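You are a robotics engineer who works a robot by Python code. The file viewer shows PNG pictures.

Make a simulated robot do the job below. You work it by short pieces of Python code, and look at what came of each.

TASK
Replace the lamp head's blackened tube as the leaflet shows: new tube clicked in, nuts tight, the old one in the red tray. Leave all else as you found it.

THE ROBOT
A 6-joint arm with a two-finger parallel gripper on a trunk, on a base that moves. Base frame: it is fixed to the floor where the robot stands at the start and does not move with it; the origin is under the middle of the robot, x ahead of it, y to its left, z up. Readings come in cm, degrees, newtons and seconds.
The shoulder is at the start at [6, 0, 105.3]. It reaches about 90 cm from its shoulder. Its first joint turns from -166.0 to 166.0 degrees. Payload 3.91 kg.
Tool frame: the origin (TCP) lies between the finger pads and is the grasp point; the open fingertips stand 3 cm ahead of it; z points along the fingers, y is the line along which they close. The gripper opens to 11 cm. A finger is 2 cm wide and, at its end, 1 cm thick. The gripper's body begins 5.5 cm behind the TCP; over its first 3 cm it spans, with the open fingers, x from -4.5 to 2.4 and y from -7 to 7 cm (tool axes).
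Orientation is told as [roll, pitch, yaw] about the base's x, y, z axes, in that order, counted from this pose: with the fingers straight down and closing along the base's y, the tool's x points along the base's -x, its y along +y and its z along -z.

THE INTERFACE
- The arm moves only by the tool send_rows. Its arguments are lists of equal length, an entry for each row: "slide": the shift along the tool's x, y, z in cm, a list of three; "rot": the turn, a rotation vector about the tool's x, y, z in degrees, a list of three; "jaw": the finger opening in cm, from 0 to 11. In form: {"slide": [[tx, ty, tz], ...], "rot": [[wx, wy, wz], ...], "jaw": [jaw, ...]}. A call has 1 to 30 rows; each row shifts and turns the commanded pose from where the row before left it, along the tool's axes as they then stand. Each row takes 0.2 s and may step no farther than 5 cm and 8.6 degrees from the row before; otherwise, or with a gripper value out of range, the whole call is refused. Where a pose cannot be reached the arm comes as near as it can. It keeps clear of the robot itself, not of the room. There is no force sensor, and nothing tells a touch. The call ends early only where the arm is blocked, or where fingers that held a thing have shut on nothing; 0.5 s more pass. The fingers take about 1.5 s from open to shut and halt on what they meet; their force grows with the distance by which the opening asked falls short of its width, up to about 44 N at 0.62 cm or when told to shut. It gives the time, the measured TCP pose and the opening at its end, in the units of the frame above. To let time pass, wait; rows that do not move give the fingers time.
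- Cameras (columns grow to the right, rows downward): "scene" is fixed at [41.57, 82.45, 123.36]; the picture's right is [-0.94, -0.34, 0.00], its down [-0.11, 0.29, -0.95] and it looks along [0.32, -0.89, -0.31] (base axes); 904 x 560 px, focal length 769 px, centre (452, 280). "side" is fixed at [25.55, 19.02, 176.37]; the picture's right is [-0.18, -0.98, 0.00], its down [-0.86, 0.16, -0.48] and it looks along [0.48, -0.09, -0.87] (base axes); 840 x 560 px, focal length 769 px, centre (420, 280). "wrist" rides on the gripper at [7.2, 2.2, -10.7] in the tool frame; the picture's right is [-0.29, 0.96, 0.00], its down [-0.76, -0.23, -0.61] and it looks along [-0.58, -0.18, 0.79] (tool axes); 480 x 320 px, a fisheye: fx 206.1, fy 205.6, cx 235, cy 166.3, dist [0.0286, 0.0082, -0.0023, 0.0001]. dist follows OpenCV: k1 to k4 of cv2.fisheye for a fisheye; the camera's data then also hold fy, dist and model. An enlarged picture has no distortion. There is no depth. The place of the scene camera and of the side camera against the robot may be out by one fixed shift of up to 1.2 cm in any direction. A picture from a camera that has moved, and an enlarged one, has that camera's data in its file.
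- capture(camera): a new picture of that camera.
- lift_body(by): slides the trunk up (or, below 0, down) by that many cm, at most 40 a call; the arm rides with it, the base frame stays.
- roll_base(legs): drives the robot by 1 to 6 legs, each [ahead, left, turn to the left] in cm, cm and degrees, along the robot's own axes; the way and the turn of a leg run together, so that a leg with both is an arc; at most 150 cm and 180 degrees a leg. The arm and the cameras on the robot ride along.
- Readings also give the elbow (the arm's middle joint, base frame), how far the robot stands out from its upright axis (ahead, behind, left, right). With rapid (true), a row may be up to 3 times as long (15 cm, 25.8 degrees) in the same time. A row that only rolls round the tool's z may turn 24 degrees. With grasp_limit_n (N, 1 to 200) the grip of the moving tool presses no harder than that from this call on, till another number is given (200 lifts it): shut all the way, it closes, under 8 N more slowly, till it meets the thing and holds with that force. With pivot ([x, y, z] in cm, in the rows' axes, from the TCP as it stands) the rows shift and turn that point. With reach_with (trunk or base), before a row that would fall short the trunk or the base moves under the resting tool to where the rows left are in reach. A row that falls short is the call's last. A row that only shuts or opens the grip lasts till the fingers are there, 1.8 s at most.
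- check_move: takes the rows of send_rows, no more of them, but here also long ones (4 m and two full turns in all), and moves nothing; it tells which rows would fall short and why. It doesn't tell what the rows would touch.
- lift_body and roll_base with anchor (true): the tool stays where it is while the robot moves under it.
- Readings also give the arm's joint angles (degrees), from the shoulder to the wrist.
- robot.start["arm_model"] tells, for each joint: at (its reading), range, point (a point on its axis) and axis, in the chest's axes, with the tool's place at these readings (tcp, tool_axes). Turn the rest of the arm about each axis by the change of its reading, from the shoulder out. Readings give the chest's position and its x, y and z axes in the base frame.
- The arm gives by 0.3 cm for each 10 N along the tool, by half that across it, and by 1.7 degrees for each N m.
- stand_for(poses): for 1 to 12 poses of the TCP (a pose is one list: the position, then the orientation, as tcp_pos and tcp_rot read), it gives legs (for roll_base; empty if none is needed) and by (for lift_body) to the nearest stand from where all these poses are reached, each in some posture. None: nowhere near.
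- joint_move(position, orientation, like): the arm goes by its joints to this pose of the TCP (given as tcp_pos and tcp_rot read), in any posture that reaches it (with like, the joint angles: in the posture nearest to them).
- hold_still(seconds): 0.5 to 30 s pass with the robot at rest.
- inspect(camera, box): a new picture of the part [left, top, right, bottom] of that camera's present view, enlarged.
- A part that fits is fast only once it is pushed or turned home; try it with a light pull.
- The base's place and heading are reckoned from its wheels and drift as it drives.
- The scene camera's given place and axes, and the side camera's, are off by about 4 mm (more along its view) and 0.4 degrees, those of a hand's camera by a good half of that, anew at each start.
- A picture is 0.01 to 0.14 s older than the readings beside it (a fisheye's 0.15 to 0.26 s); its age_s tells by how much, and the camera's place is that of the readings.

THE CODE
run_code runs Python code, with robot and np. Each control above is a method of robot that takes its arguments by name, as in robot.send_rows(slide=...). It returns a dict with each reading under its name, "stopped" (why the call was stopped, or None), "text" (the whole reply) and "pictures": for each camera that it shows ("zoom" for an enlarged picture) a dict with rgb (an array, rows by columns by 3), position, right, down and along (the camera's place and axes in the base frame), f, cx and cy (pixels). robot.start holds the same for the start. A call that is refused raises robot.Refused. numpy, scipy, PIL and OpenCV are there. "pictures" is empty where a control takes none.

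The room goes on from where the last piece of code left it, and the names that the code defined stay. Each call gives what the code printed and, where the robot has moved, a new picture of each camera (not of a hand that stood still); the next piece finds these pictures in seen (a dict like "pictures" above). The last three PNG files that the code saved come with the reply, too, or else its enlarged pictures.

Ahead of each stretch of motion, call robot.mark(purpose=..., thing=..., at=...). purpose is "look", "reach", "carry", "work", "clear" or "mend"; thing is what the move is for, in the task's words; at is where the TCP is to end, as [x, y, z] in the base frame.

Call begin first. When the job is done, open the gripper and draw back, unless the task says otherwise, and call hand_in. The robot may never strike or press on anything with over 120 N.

Request:
begin()

```text
The code runs in /workdir/runs/start0.
time_s: 0.0
tcp_pos: [32.37, -25.13, 108.68]
tcp_rot: [0.0, 0.0, 0.1]
width: 11.01
joint angles: [43.6, 12.5, 0.0, 93.5, 0.0, 74.0, -43.6]
elbow: [9.76, -3.35, 141.8]
trunk travel left (down, up): [-49.3, 9.7]
robot x, y, heading: [-0.04, -0.25, 0.3]
stands out: [37.9, 29.6, 29.6, 32.1]
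chest position: [0.11, 0.05, 105.42]
chest axes: [[1.0, 0.0, -0.0002], [0.0, 1.0, 0.0], [0.0002, 0.0, 1.0]]
at 0 s; pictures: scene, wrist, side
```

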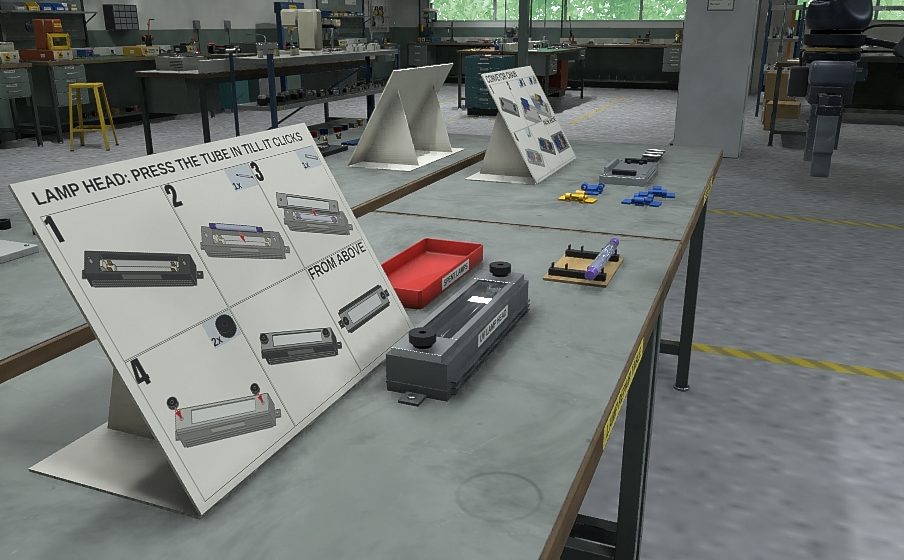

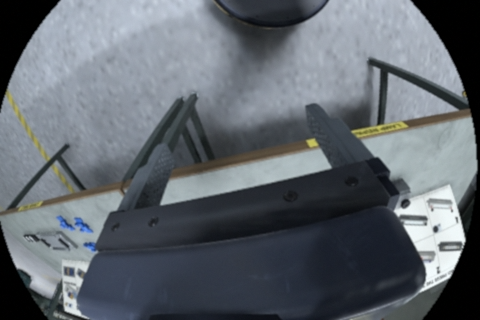

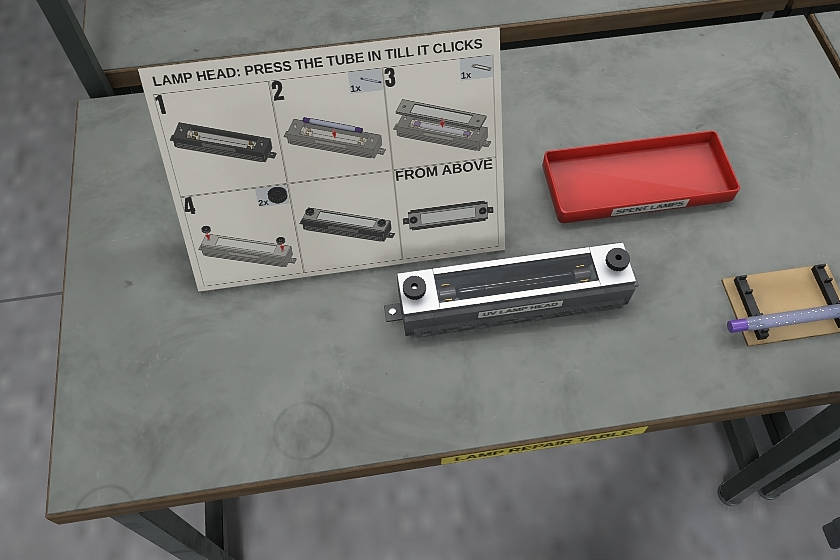

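```python
import PIL.Image as I, cv2, json
print(robot.start.keys())
print(robot.start['arm_model'])
def sv(r,name,k='zoom'):
    I.fromarray(r['pictures'][k]['rgb']).save(name)
r=robot.inspect(camera='side',box=[130,20,520,300]); sv(r,'a.png')
print({k:v for k,v in r['pictures']['zoom'].items() if k!='rgb'}, r['pictures']['zoom']['rgb'].shape)
r=robot.inspect(camera='side',box=[375,200,655,360]); sv(r,'b.png')
r=robot.inspect(camera='scene',box=[370,230,640,420]); sv(r,'c.png')
```

```text
dict_keys(['stopped', 'text', 'time_s', 'tcp_pos', 'tcp_rot', 'width', 'joint angles', 'elbow', 'trunk travel left (down, up)', 'robot x, y, heading', 'stands out', 'chest position', 'chest axes', 'pictures', 'arm_model'])
{'at': [43.58, 12.47, 0.0, 93.53, -0.01, 74.0, -43.57], 'range': [[-164.0, 164.0], [-84.0, 118.0], [0.0, 0.0], [2.0, 152.0], [-164.0, 164.0], [-115.0, 115.0], [-172.0, 172.0]], 'point': [[5.98, 0.0, -16.55], [5.98, 0.0, 0.02], [7.69, -1.62, 10.68], [9.54, -3.4, 36.21], [16.43, -9.95, 30.36], [32.35, -25.09, 24.07], [32.35, -25.09, 17.07]], 'axis': [[0.0002, 0.0, -1.0], [0.6893, 0.7245, 0.0001], [0.0, 0.0, 0.0], [0.6893, 0.7245, 0.0001], [0.6964, -0.6626, -0.2755], [0.6893, 0.7245, 0.0], [0.0001, -0.0001, -1.0]], 'slides': [False, False, False, False, False, False, False], 'tcp': [32.35, -25.09, 3.57], 'tool_axes': [[-1.0, 0.0, -0.0001], [0.0, 1.0, -0.0001], [0.0001, -0.0001, -1.0]]}
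{'position': array([ 25.55,  19.02, 176.37]), 'right': array([-0.1794, -0.9838,  0.    ]), 'down': array([-0.8607,  0.157 , -0.4844]), 'along': array([ 0.4765, -0.0869, -0.8748]), 'f': 1538.6, 'cx': 610.0, 'cy': 520.0, 'age_s': 0.094} (560, 840, 3)
at 0 s; pictures: a.png, b.png, c.png
```

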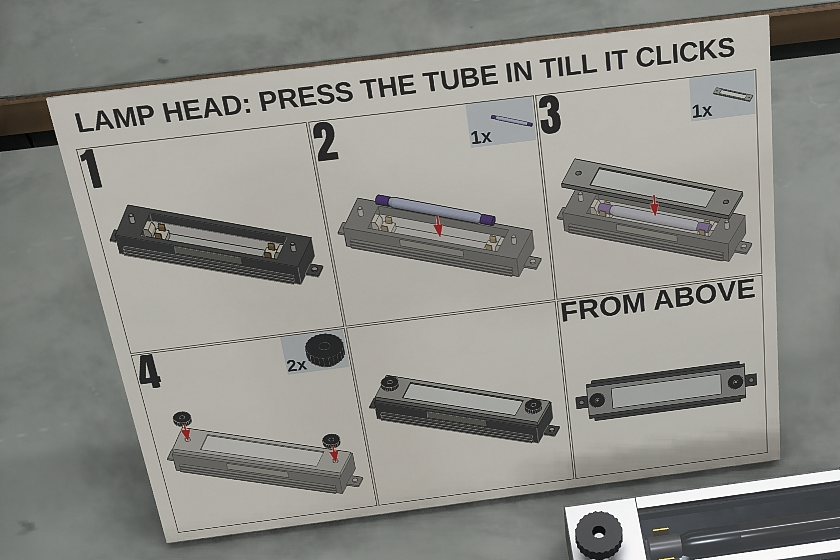

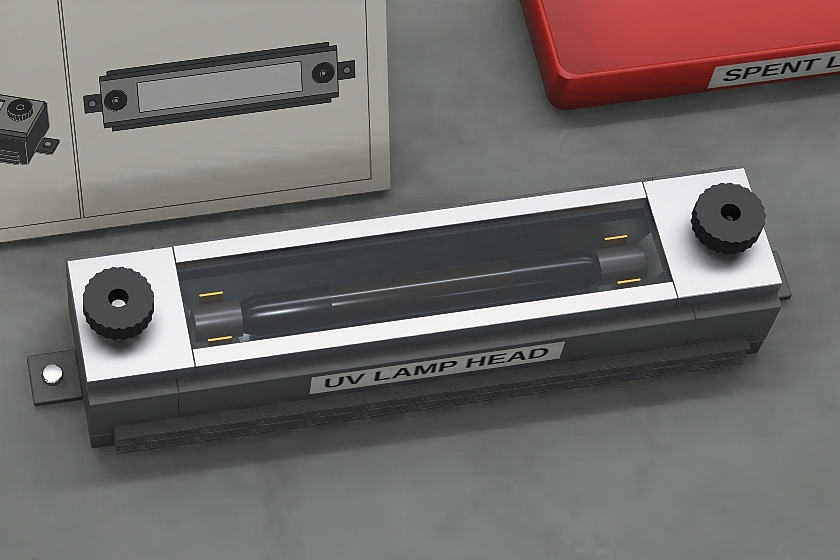

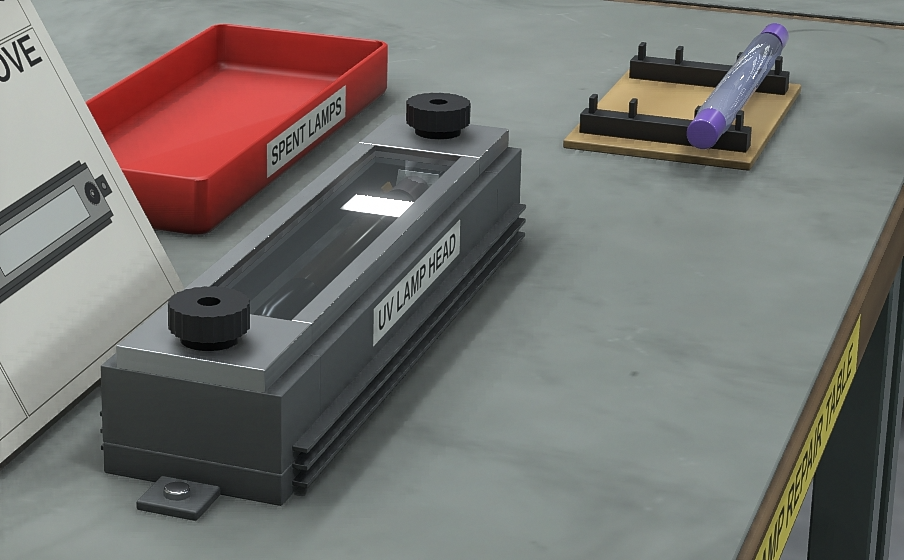

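```python
r=robot.inspect(camera='side',box=[155,95,290,185]); sv(r,'a.png')
r=robot.inspect(camera='side',box=[270,85,405,175]); sv(r,'b.png')
r=robot.inspect(camera='side',box=[380,70,515,160]); sv(r,'c.png')
```

```text
at 0 s; pictures: a.png, b.png, c.png
```

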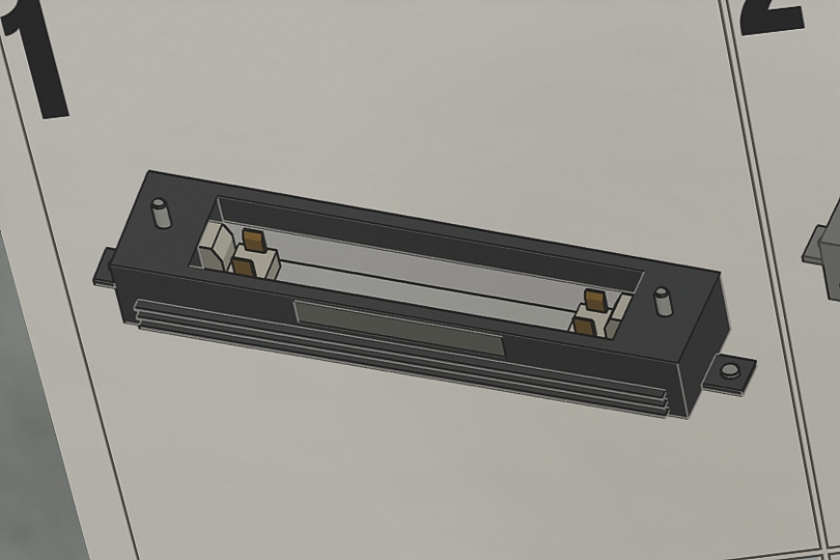

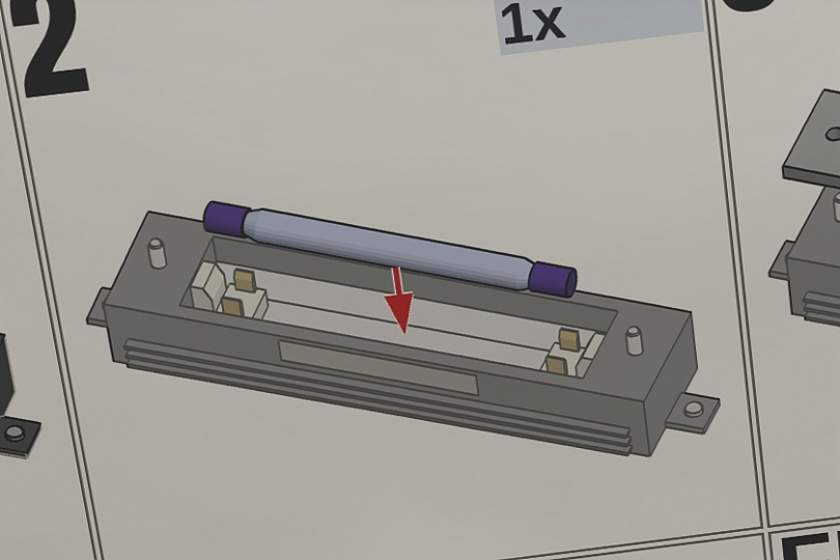

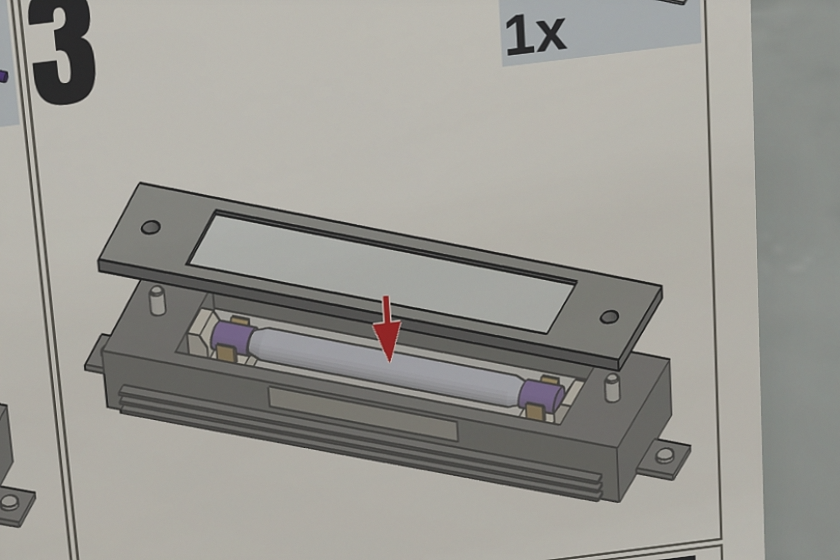

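```python
r=robot.inspect(camera='scene',box=[70,225,220,318]); sv(r,'a.png')
r=robot.inspect(camera='scene',box=[190,170,360,275]); sv(r,'b.png')
r=robot.inspect(camera='scene',box=[150,305,400,460]); sv(r,'c.png')
```

```text
at 0 s; pictures: a.png, b.png, c.png
```

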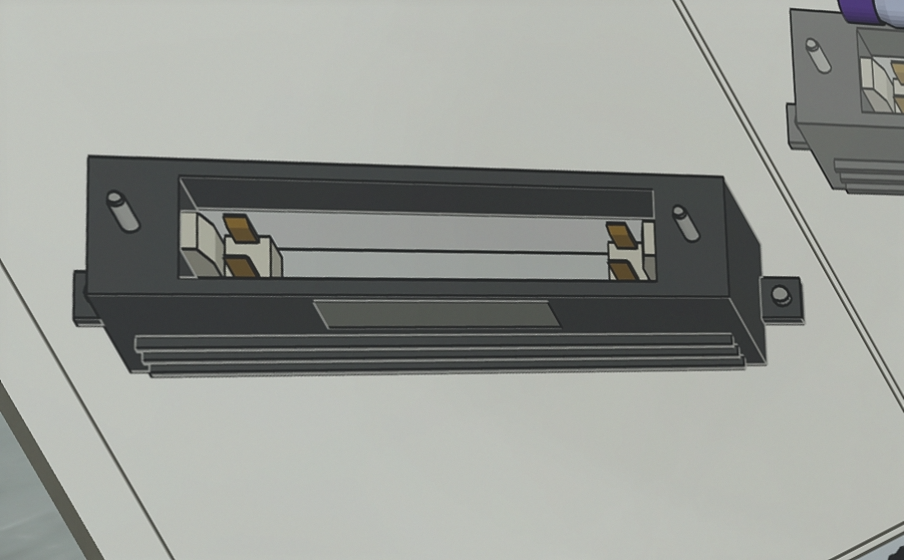

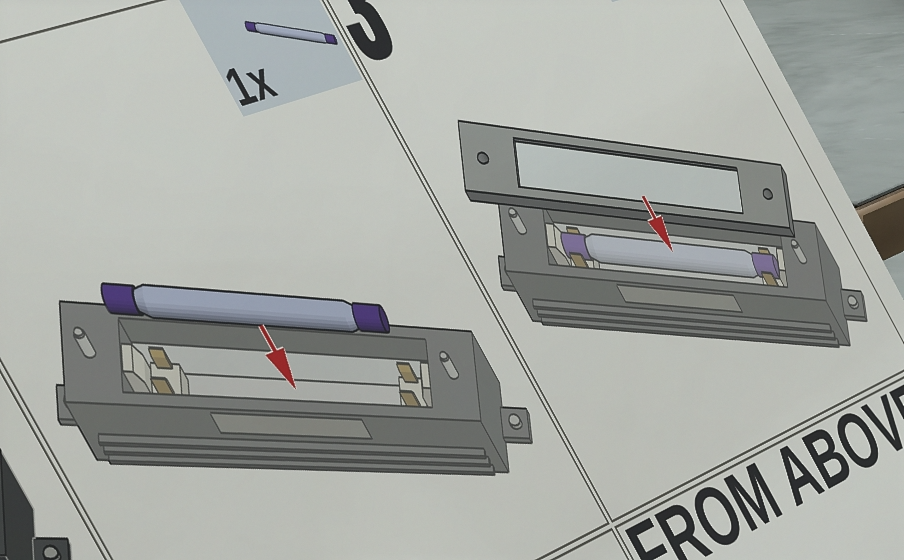

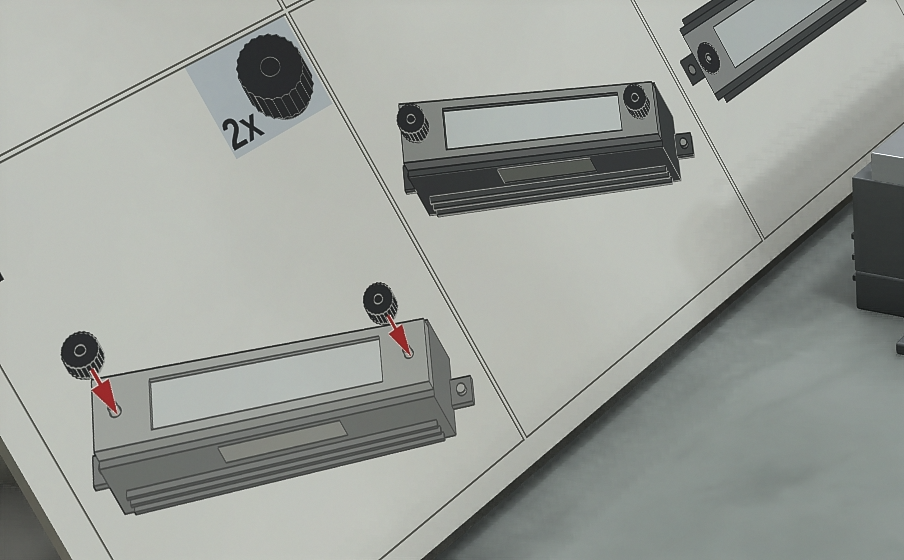

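```python
Z={}
def zoom(name,cam,box,save=True):
    r=robot.inspect(camera=cam,box=box); p=r['pictures']['zoom']; Z[name]=p
    if save: I.fromarray(p['rgb']).save(name+'.png')
    return p
def ray(p,u,v):
    d=np.array(p['along'])+np.array(p['right'])*(u-p['cx'])/p['f']+np.array(p['down'])*(v-p['cy'])/p.get('fy',p['f'])
    return np.array(p['position'],float), d/np.linalg.norm(d)
def tri(*obs):
    A=np.zeros((3,3));b=np.zeros(3)
    rs=[ray(*o) for o in obs]
    for o,d in rs:
        M=np.eye(3)-np.outer(d,d);A+=M;b+=M@o
    x=np.linalg.solve(A,b)
    return x,[round(float(np.linalg.norm(np.cross(x-o,d))),3) for o,d in rs]
def onz(p,u,v,z):
    o,d=ray(p,u,v); return o+d*(z-o[2])/d[2]
def proj(p,X):
    d=np.array(X,float)-np.array(p['position']); z=d@np.array(p['along'])
    return np.array([p['cx']+p['f']*(d@np.array(p['right']))/z, p['cy']+p['f']*(d@np.array(p['down']))/z]).T
np.set_printoptions(precision=2,suppress=True)
zoom('sL','side',[375,255,515,348]);zoom('sR','side',[540,225,680,318]);zoom('cL','scene',[370,315,521,408])
```

```text
at 0 s; pictures: sL.png, sR.png, cL.png
```

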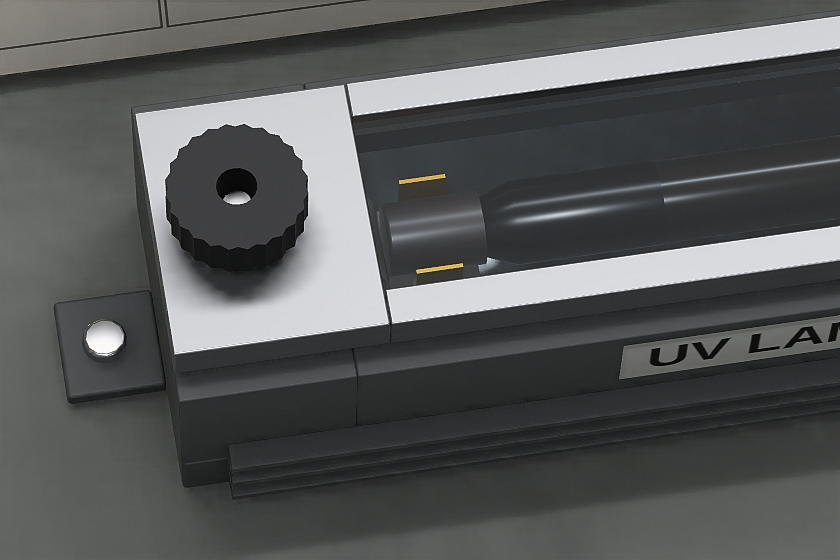

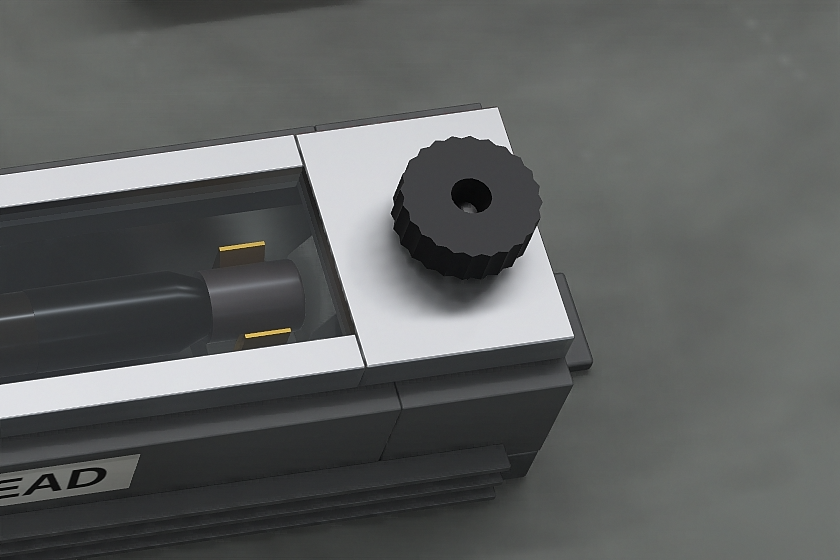

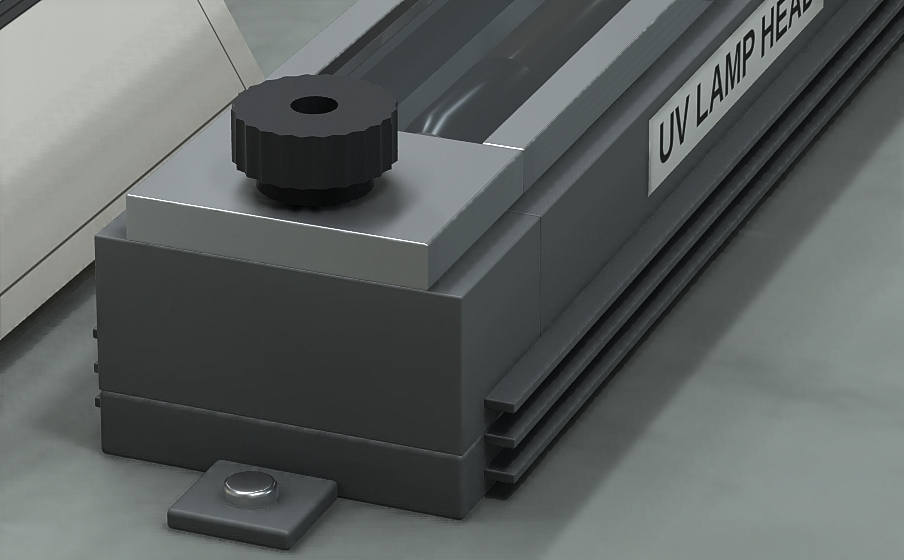

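```python
zoom('cR','scene',[420,245,571,338]);zoom('sT','side',[700,255,840,348]);zoom('cT','scene',[510,215,661,308])
```

```text
at 0 s; pictures: cR.png, sT.png, cT.png
```

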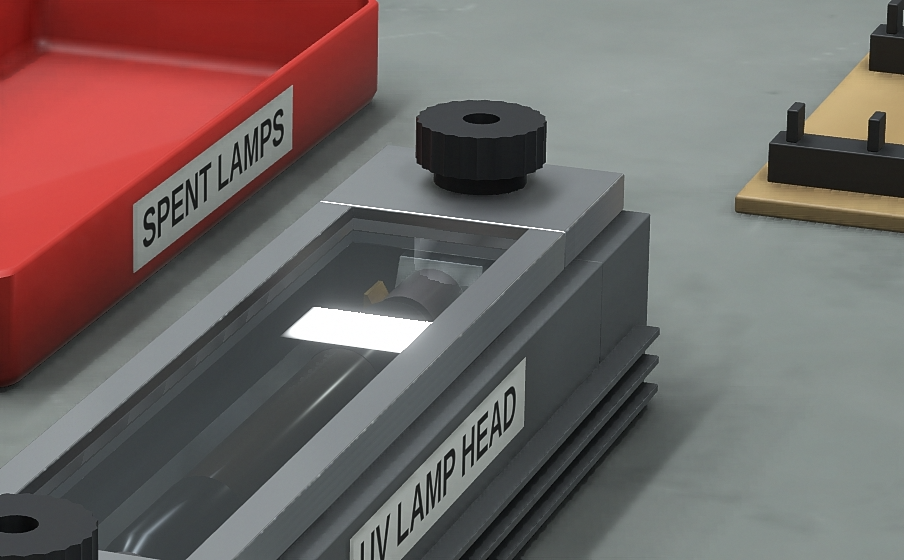

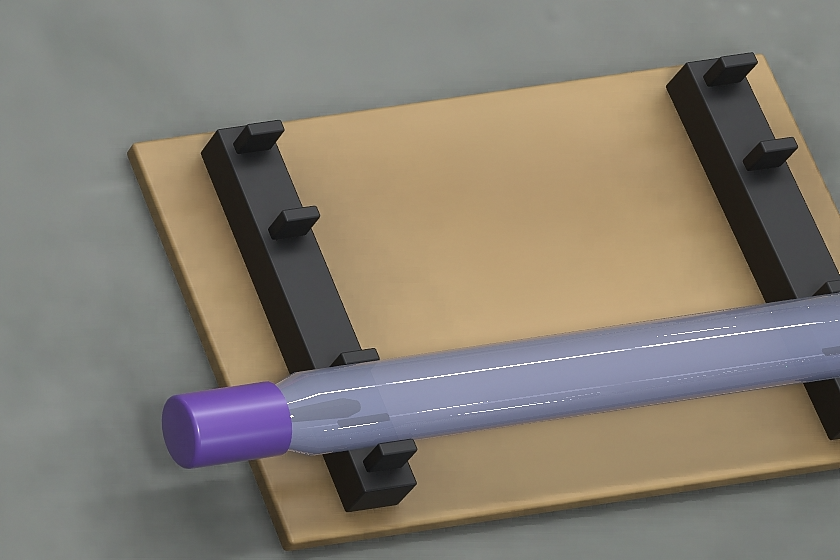

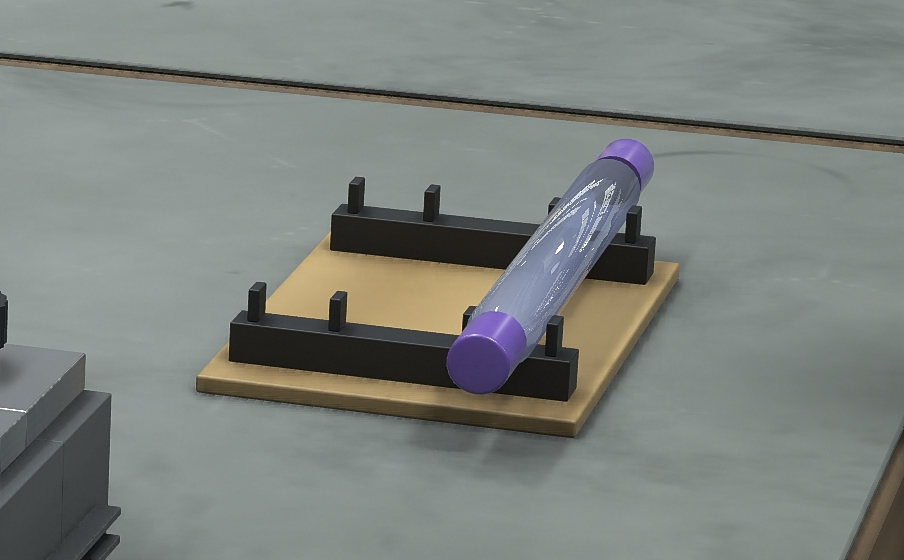

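```python
C={
'nutL':(('sL',236.5,186.5),('cL',314,105)),
'nutR':(('sR',471.5,195.5),('cR',481.5,118.5)),
'covLn':(('sL',174.5,354.5),('cL',428,244.5)),
'covLf':(('sL',136,113.5),('cL',127,194.5)),
'covRn':(('sR',573.5,336.5),('cR',624,173.5)),
'covRf':(('sR',497.5,107.5),('cR',386,146)),
'seamLn':(('sL',390.5,324.5),('cL',523,149)),
'seamRn':(('sR',365.5,366.5),('cR',565,232.5)),
'seamRf':(('sR',295.5,135),('cR',321,202)),
'rivet':(('sL',104,337),('cL',250,483)),
'bodyLn':(('sL',179,402),('cL',461,296)),
'bodyRn':(('sR',574,385),('cR',649.5,213)),
'botLn':(('sL',184,488),('cL',462,520)),
'rackLf':(('sT',128,152),('cT',197,377)),
'rackLn':(('sT',288,545),('cT',575,421)),
'tubeL':(('sT',179,431),('cT',478,364)),
'peg1':(('sT',266,128),('cT',258,285)),
'peg2':(('sT',301,214),('cT',339,294)),
'peg3':(('sT',739,61),('cT',357,179)),
'peg4':(('sT',779,145),('cT',432,186)),
}
P={}
for k,(a,b) in C.items():
    x,e=tri((Z[a[0]],a[1],a[2]),(Z[b[0]],b[1],b[2]));P[k]=x;print(k,x,e)
print(np.linalg.norm(P['nutL']-P['nutR']),np.linalg.norm(P['covLn']-P['covRn']),np.linalg.norm(P['covLn']-P['covLf']),np.linalg.norm(P['covRn']-P['covRf']))
d=P['nutL']-P['nutR'];print(np.degrees(np.arctan2(d[1],d[0])))
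for c in ['scene','side','wrist']:
    print({k:v for k,v in robot.start['pictures'][c].items() if k!='rgb'})
zoom('cG','scene',[770,50,904,190]); zoom('sG','side',[740,490,840,560]);
I.fromarray(robot.start['pictures']['wrist']['rgb']).resize((1440,960),I.LANCZOS).save('w.png')
```

```text
nutL [70.72 11.48 92.12] [0.019, 0.019]
nutR [ 69.9  -14.73  92.27] [0.143, 0.143]
covLn [67.85 13.31 90.59] [0.025, 0.025]
covLf [73.66 13.15 90.61] [0.008, 0.008]
covRn [ 66.95 -16.41  90.77] [0.163, 0.163]
covRf [ 72.75 -16.57  90.76] [0.133, 0.133]
seamLn [67.71  8.78 90.63] [0.03, 0.03]
seamRn [ 67.08 -11.88  90.73] [0.143, 0.143]
seamRf [ 72.86 -12.05  90.75] [0.136, 0.136]
rivet [70.82 14.45 86.  ] [0.021, 0.021]
bodyLn [67.21 13.35 89.71] [0.004, 0.004]
bodyRn [ 66.29 -16.43  89.86] [0.134, 0.134]
botLn [67.23 13.31 85.35] [0.022, 0.022]
rackLf [ 67.31 -29.71  86.04] [0.145, 0.145]
rackLn [ 57.53 -29.56  86.03] [0.205, 0.205]
tubeL [ 59.7  -27.22  88.03] [0.225, 0.225]
peg1 [ 66.31 -31.79  88.09] [0.213, 0.213]
peg2 [ 64.15 -31.73  88.09] [0.216, 0.216]
peg3 [ 65.97 -42.65  88.17] [0.25, 0.25]
peg4 [ 63.82 -42.59  88.18] [0.248, 0.248]
26.230356175670916 29.731524356846382 5.812091903578412 5.8052493803164555
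88.21329573533319
{'position': array([ 41.57,  82.45, 123.36]), 'right': array([-0.94, -0.34,  0.  ]), 'down': array([-0.11,  0.29, -0.95]), 'along': array([ 0.32, -0.89, -0.31]), 'f': 769.3, 'cx': 452.0, 'cy': 280.0, 'age_s': 0.099}
{'position': array([ 25.55,  19.02, 176.37]), 'right': array([-0.18, -0.98,  0.  ]), 'down': array([-0.86,  0.16, -0.48]), 'along': array([ 0.48, -0.09, -0.87]), 'f': 769.3, 'cx': 420.0, 'cy': 280.0, 'age_s': 0.094}
{'position': array([ 25.15, -23.01, 119.41]), 'right': array([ 0.29,  0.96, -0.  ]), 'down': array([ 0.76, -0.23,  0.61]), 'along': array([ 0.58, -0.18, -0.8 ]), 'f': 206.1, 'cx': 235.0, 'cy': 166.3, 'fy': 205.6, 'dist': array([ 0.03,  0.01, -0.  ,  0.  ]), 'model': 'fisheye', 'age_s': 0.233}
at 0 s; pictures: cG.png, sG.png, w.png
```

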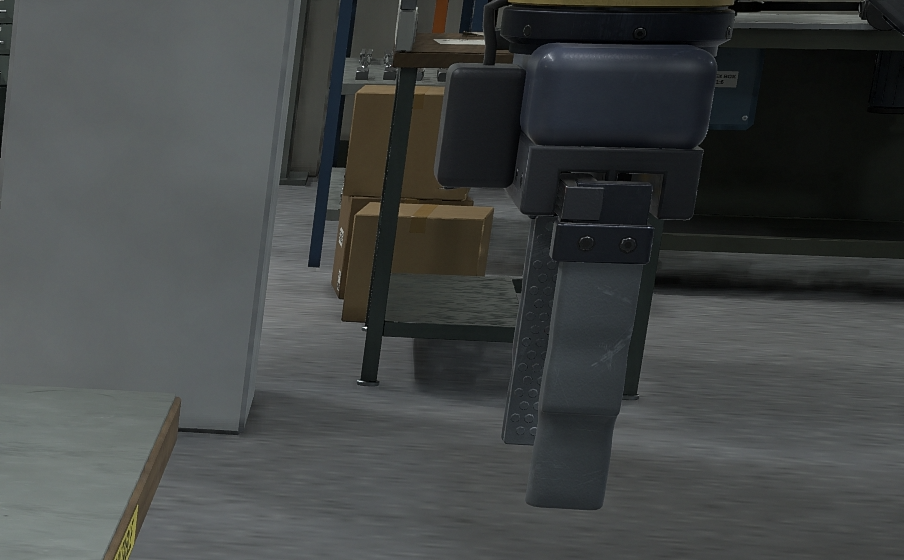

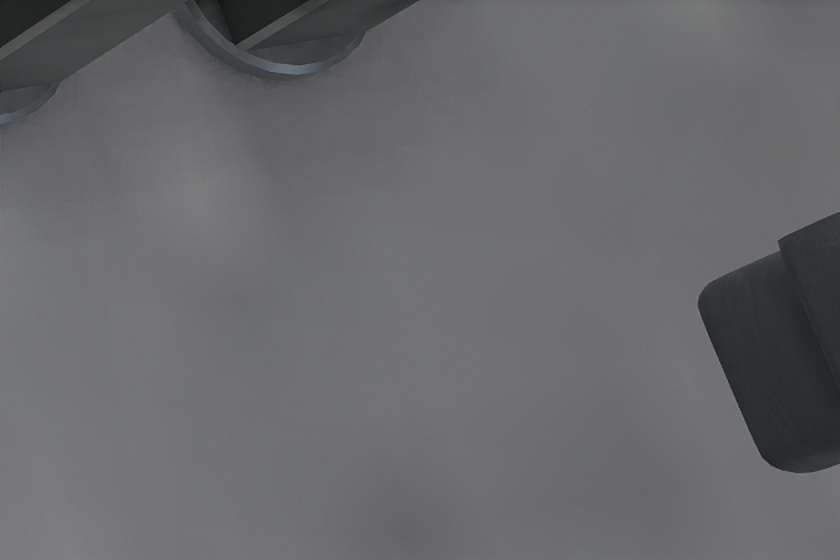

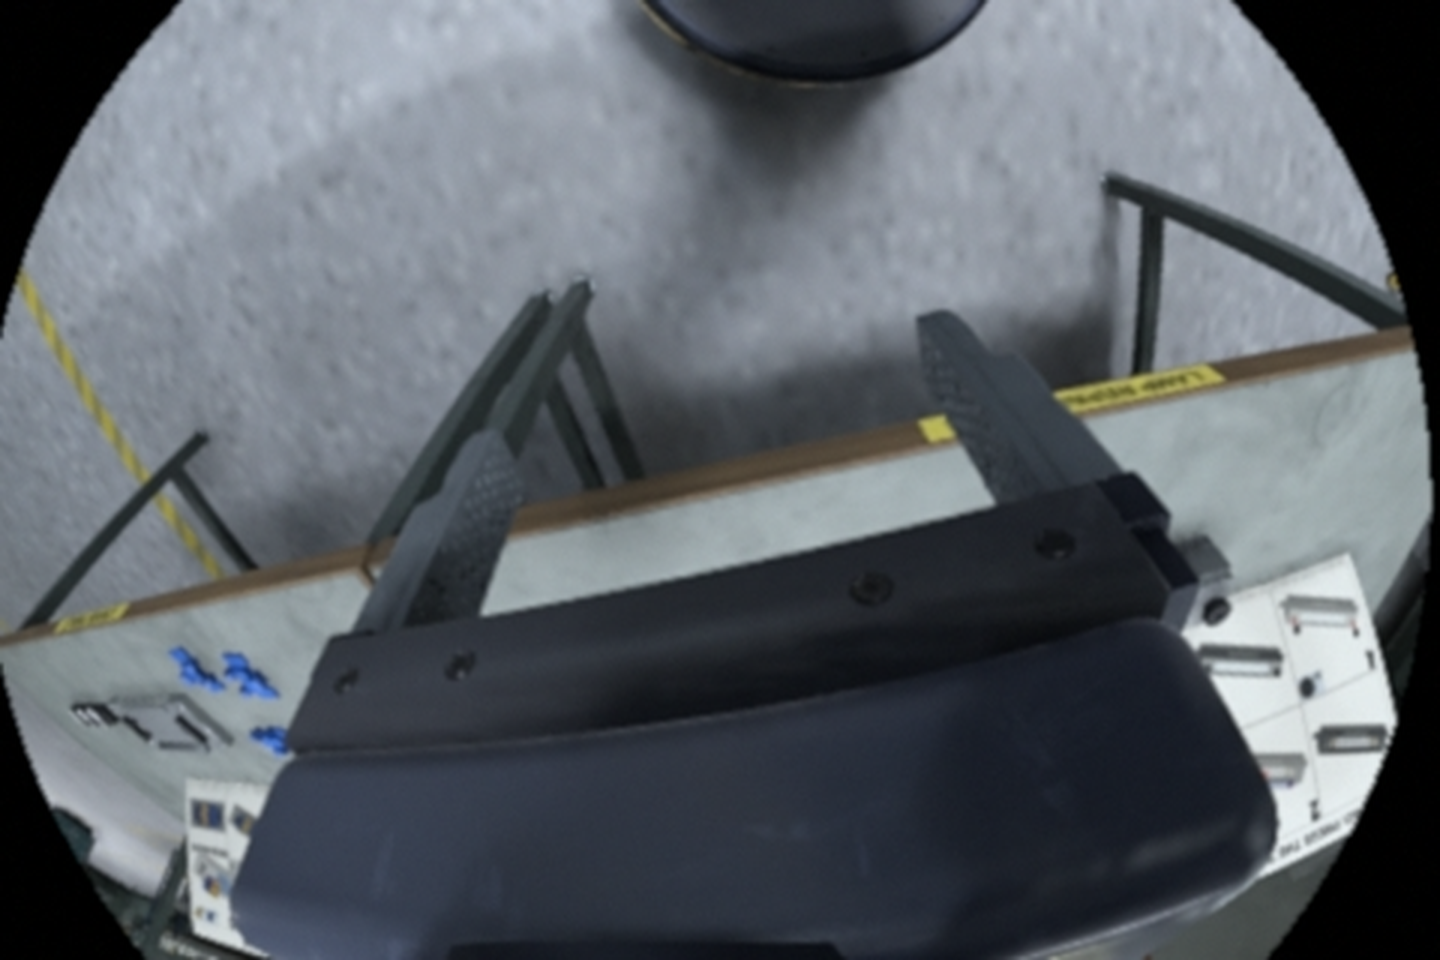

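```python
S0=robot.start['pictures']['side'];C0=robot.start['pictures']['scene']
for n,(u,v,z) in dict(edgeL=(47,514,85.4),edgeR=(838,392,85.4),leafL=(199,291,85.4),leafR=(505,249,85.4),leg=(730,493,0),leg2=(770,490,0)).items():
    print(n,onz(S0,u,v,z))
print('leaf top',tri((S0,499,28),(C0,304,123)))
print('tray',tri((S0,740,186),(C0,483,244)),tri((S0,717,131),(C0,428,238)))
for u,v in [(543,152),(717,131),(740,186),(558,213)]: print(onz(S0,u,v,88.2))
print(robot.stand_for(poses=[[70.7,11.5,94,0,0,0],[70.7,11.5,104,0,0,0],[69.9,-14.7,94,0,0,0],[83,-24,90,0,0,90],[83,-24,99,0,0,90],[59.5,-37,90,0,0,90]])['text'])
zoom('sTr','side',[530,105,755,255])
```

```text
edgeL [52.4  57.99 85.4 ]
edgeR [ 49.97 -38.58  85.4 ]
leafL [78.76 39.44 85.4 ]
leafR [77.81 -2.46 85.4 ]
leg [ 54.55 -57.87   0.  ]
leg2 [ 53.56 -67.08   0.  ]
leaf top (array([ 92.09,  -2.54, 111.89]), [0.07, 0.07])
tray (array([ 79.52, -36.27,  88.76]), [0.426, 0.426]) (array([ 89.54, -36.72,  88.73]), [0.343, 0.343])
[ 91.16 -10.99  88.2 ]
[ 90.35 -37.1   88.2 ]
[ 80.36 -36.69  88.2 ]
[ 80.54 -10.32  88.2 ]
legs: [[30.0, 0.0, 0.0]]
by: 0.0
at 0 s; pictures: scene, wrist, side, sTr.png
```

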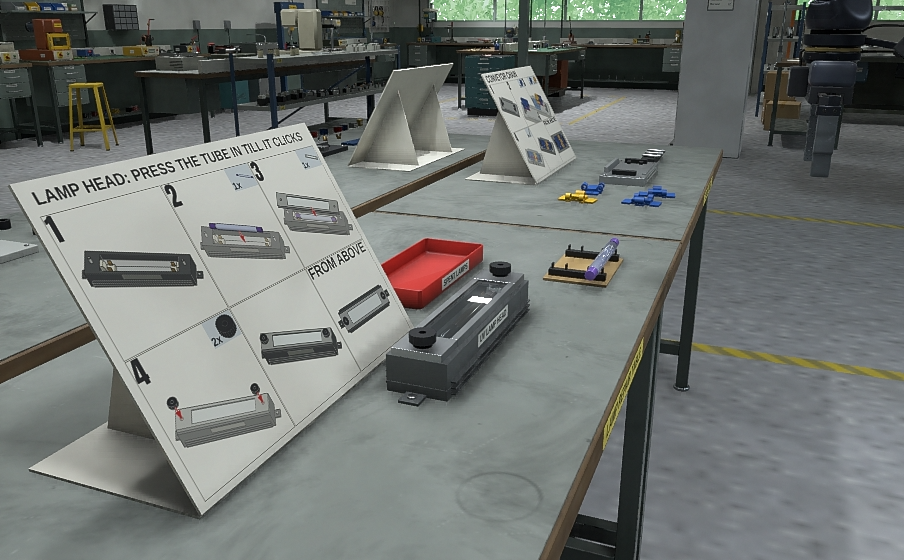

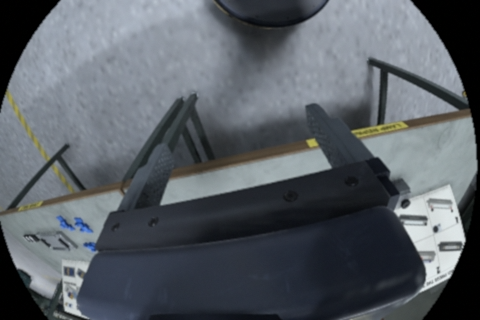

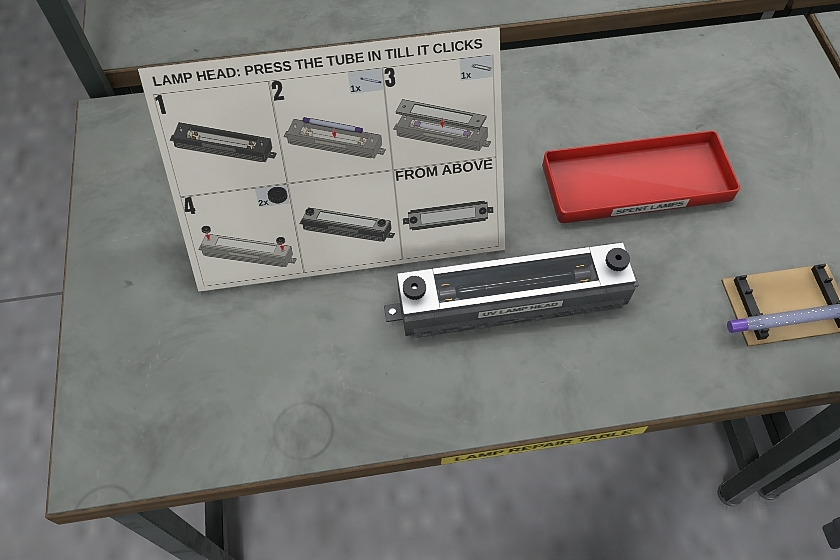

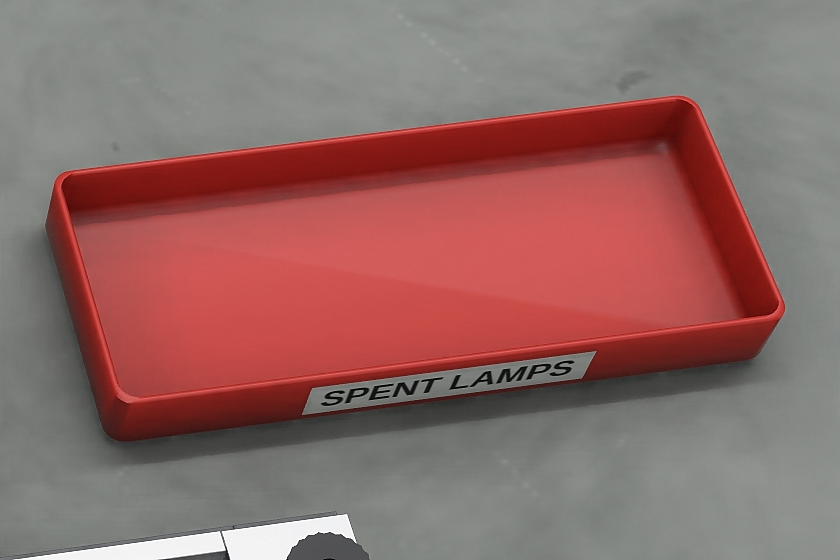

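```python
from scipy.spatial.transform import Rotation as Rot
R0=np.array([[-1,0,0],[0,1,0],[0,0,-1.]])
def Rof(rpy): return Rot.from_euler('xyz',rpy,degrees=True).as_matrix()@R0
def show(r):
    print('t',r['time_s'],'pos',r['tcp_pos'],'rot',r['tcp_rot'],'w',r['width'],'J',r['joint angles'],'stopped',r['stopped'])
robot.mark(purpose='reach',thing='left nut',at=[70.7,11.5,98.0])
r=robot.roll_base(legs=[[19,-8,0]]); print(r['text'])
```

```text
time_s: 1.9
tcp_pos: [51.51, -33.29, 108.9]
tcp_rot: [0.0, 0.0, -0.3]
width: 11.01
joint angles: [43.6, 12.5, 0.0, 93.5, 0.0, 74.0, -43.6]
elbow: [28.8, -11.48, 141.25]
trunk travel left (down, up): [-49.3, 9.7]
robot x, y, heading: [19.1, -8.4, -0.1]
stands out: [37.9, 29.6, 29.6, 32.1]
chest position: [19.19, -8.21, 105.21]
chest axes: [[1.0, -0.0031, -0.0003], [0.0031, 1.0, 0.0001], [0.0003, -0.0001, 1.0]]
at 2 s; pictures: scene, wrist, side
```

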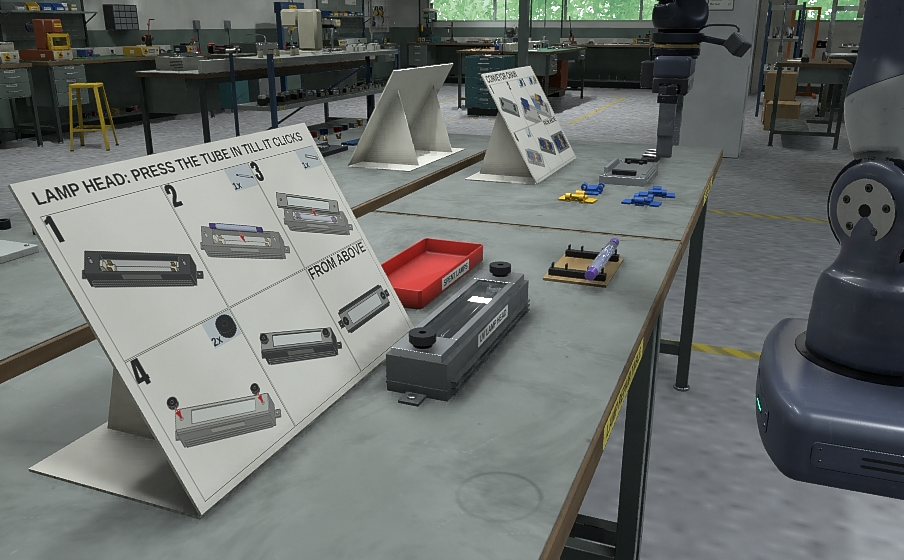

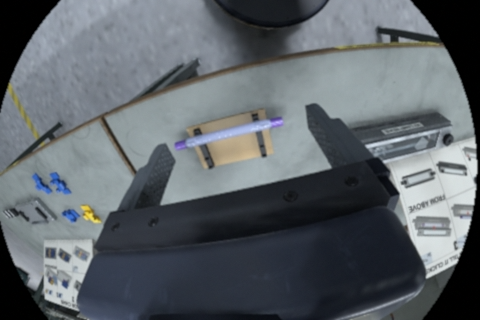

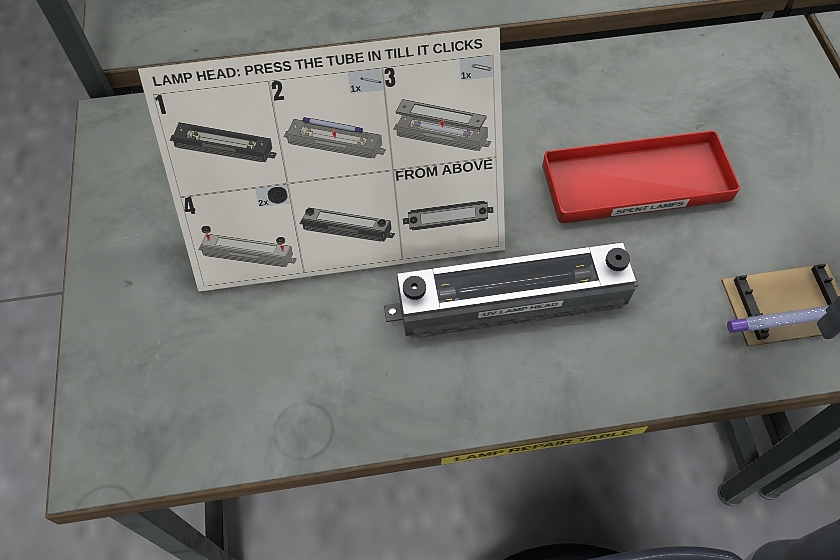

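```python
LOG=[r]
p=zoom('wT','wrist',[165,90,300,180]); print({k:v for k,v in p.items() if k!='rgb'},p['rgb'].shape)
p=zoom('wH0','wrist',[350,95,470,175]); print({k:v for k,v in p.items() if k!='rgb'},p['rgb'].shape)
p=zoom('cG1','scene',[600,80,751,173])
for i in range(3):
    q=robot.capture(camera='wrist'); print(q['text'], q['pictures']['wrist']['position'])
```

```text
{'position': array([ 44.26, -31.08, 119.44]), 'right': array([ 0.29,  0.96, -0.  ]), 'down': array([ 0.76, -0.23,  0.61]), 'along': array([ 0.58, -0.18, -0.79]), 'f': 677.6, 'cx': 249.2, 'cy': 352.7, 'age_s': 0.203} (480, 480, 3)
{'position': array([ 44.26, -31.08, 119.44]), 'right': array([ 0.29,  0.96, -0.  ]), 'down': array([ 0.76, -0.23,  0.61]), 'along': array([ 0.58, -0.18, -0.79]), 'f': 216.6, 'cx': 15.3, 'cy': 464.3, 'age_s': 0.203} (480, 480, 3)
taken [ 44.26 -31.08 119.44]
taken [ 44.26 -31.08 119.44]
taken [ 44.26 -31.08 119.44]
at 2 s; pictures: wT.png, wH0.png, cG1.png
```

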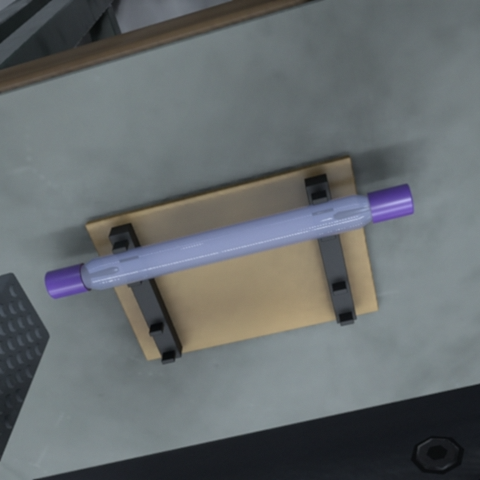

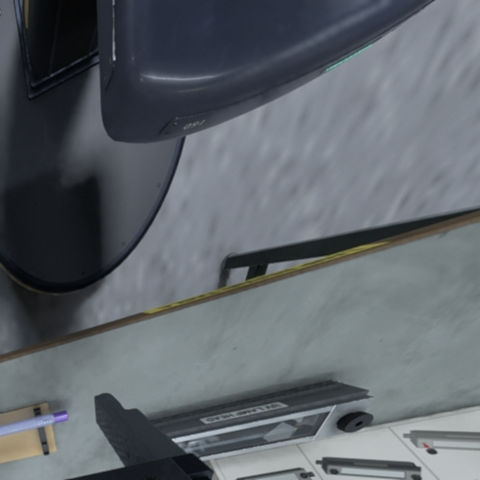

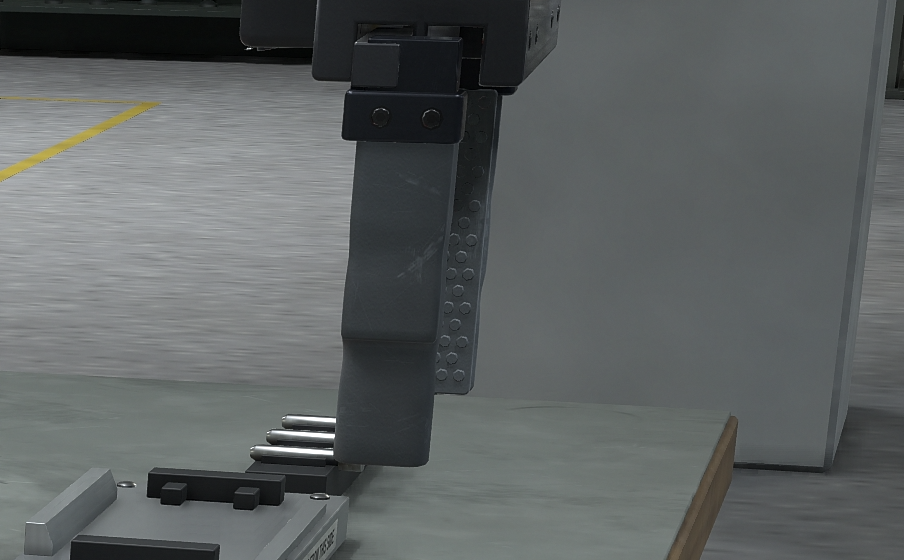

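```python
for s in (-1,1):
    print(proj(Z['cG1'],[51.46+s,-33.27+6.3,105.85]),proj(Z['cG'],[32.37+s,-25.13+6.3,105.8]))
print(tri((Z['wT'],411,198),(Z['sT'],179,431)),tri((Z['wT'],411,198),(Z['cT'],478,364)))
print(onz(Z['wT'],379,311,86.03),P['rackLf'],onz(Z['wT'],351,158,86.03),P['rackLn'])
print(onz(Z['wT'],412,198,88.03),onz(Z['wT'],47,285,88.03))
class St: pass
cmd=St(); cmd.p=np.array([51.47,-33.27,108.85]); cmd.yaw=0.0; cmd.jaw=11.0
def Ry(yaw): return Rof([0,0,yaw])
def rows_from(poses):
    # poses: list of (p,yaw,jaw)
    p,y=cmd.p.copy(),cmd.yaw; S=[];W=[];J=[]
    for q,yy,j in poses:
        S.append([float(v) for v in Ry(y).T@(np.array(q)-p)]);W.append([0.,0.,float(-(yy-y))]);J.append(float(j));p=np.array(q,float);y=yy
    return dict(slide=S,rot=W,jaw=J)
def spline(pts,n=400,r=4.0):
    # polyline with rounded corners
    pts=[np.array(p,float) for p in pts];out=[pts[0]]
    for i in range(1,len(pts)-1):
        a,b,c=pts[i-1],pts[i],pts[i+1]
        ra=min(r,np.linalg.norm(a-b)/2);rc=min(r,np.linalg.norm(c-b)/2)
        A=b+(a-b)/np.linalg.norm(a-b)*ra;Cc=b+(c-b)/np.linalg.norm(c-b)*rc
        for t in np.linspace(0,1,20): out.append((1-t)**2*A+2*t*(1-t)*b+t*t*Cc)
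    out.append(pts[-1]);out=np.array(out)
    s=np.r_[0,np.cumsum(np.linalg.norm(np.diff(out,axis=0),axis=1))]
    return out,s
def ease(n,k=2):
    w=np.ones(n)
    for i in range(min(k,n//2)): w[i]=w[-1-i]=(i+1)/(k+1)
    return np.cumsum(w)/w.sum()
def plan(pts,yaw=None,jaw=None,v=4.0,wv=8.4,r=4.0,yr=(0,1),jr=(0,1),k=2):
    yaw=cmd.yaw if yaw is None else yaw; jaw=cmd.jaw if jaw is None else jaw
    out,s=spline([cmd.p]+list(pts),r=r)
    for n in range(1,200):
        t=ease(n,k); ty=np.clip((t-yr[0])/(yr[1]-yr[0]),0,1); tj=np.clip((t-jr[0])/(jr[1]-jr[0]),0,1)
        if np.diff(np.r_[0,t]).max()*s[-1]<=v and np.diff(np.r_[0,ty]).max()*abs(yaw-cmd.yaw)<=wv: break
    return [(np.array([np.interp(a*s[-1],s,out[:,i]) for i in range(3)]),cmd.yaw+(yaw-cmd.yaw)*b,cmd.jaw+(jaw-cmd.jaw)*c) for a,b,c in zip(t,ty,tj)]
def run(poses,**kw):
    for i in range(0,len(poses),30):
        ch=poses[i:i+30]
        r=robot.send_rows(**rows_from(ch),**kw)
        cmd.p=np.array(ch[-1][0],float);cmd.yaw=ch[-1][1];cmd.jaw=ch[-1][2]
        r['cmd']=(cmd.p.copy(),cmd.yaw,cmd.jaw);LOG.append(r)
        print('cmd',cmd.p,round(cmd.yaw,1),cmd.jaw,end=' | ');show(r)
        if r['stopped']: print(r['text']); raise RuntimeError('stopped')
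    return r
ps=plan([[70.0,8,101],[70.7,11.5,97.7]],yaw=-140,jaw=5.0)
print(len(ps),robot.check_move(**rows_from(ps))['text'])
```

```text
[372.18 477.74] [562.63 517.51]
[283.37 472.87] [490.4  513.24]
(array([ 60.33, -27.54,  87.64]), [0.222, 0.222]) (array([ 59.92, -27.63,  88.01]), [0.41, 0.41])
[ 68.03 -30.31  86.03] [ 67.31 -29.71  86.04] [ 58.33 -29.98  86.03] [ 57.53 -29.56  86.03]
[ 60.39 -27.56  88.03] [ 59.66 -47.28  88.03]
19 every row is in reach
at 2 s; pictures: scene, wrist, side
```

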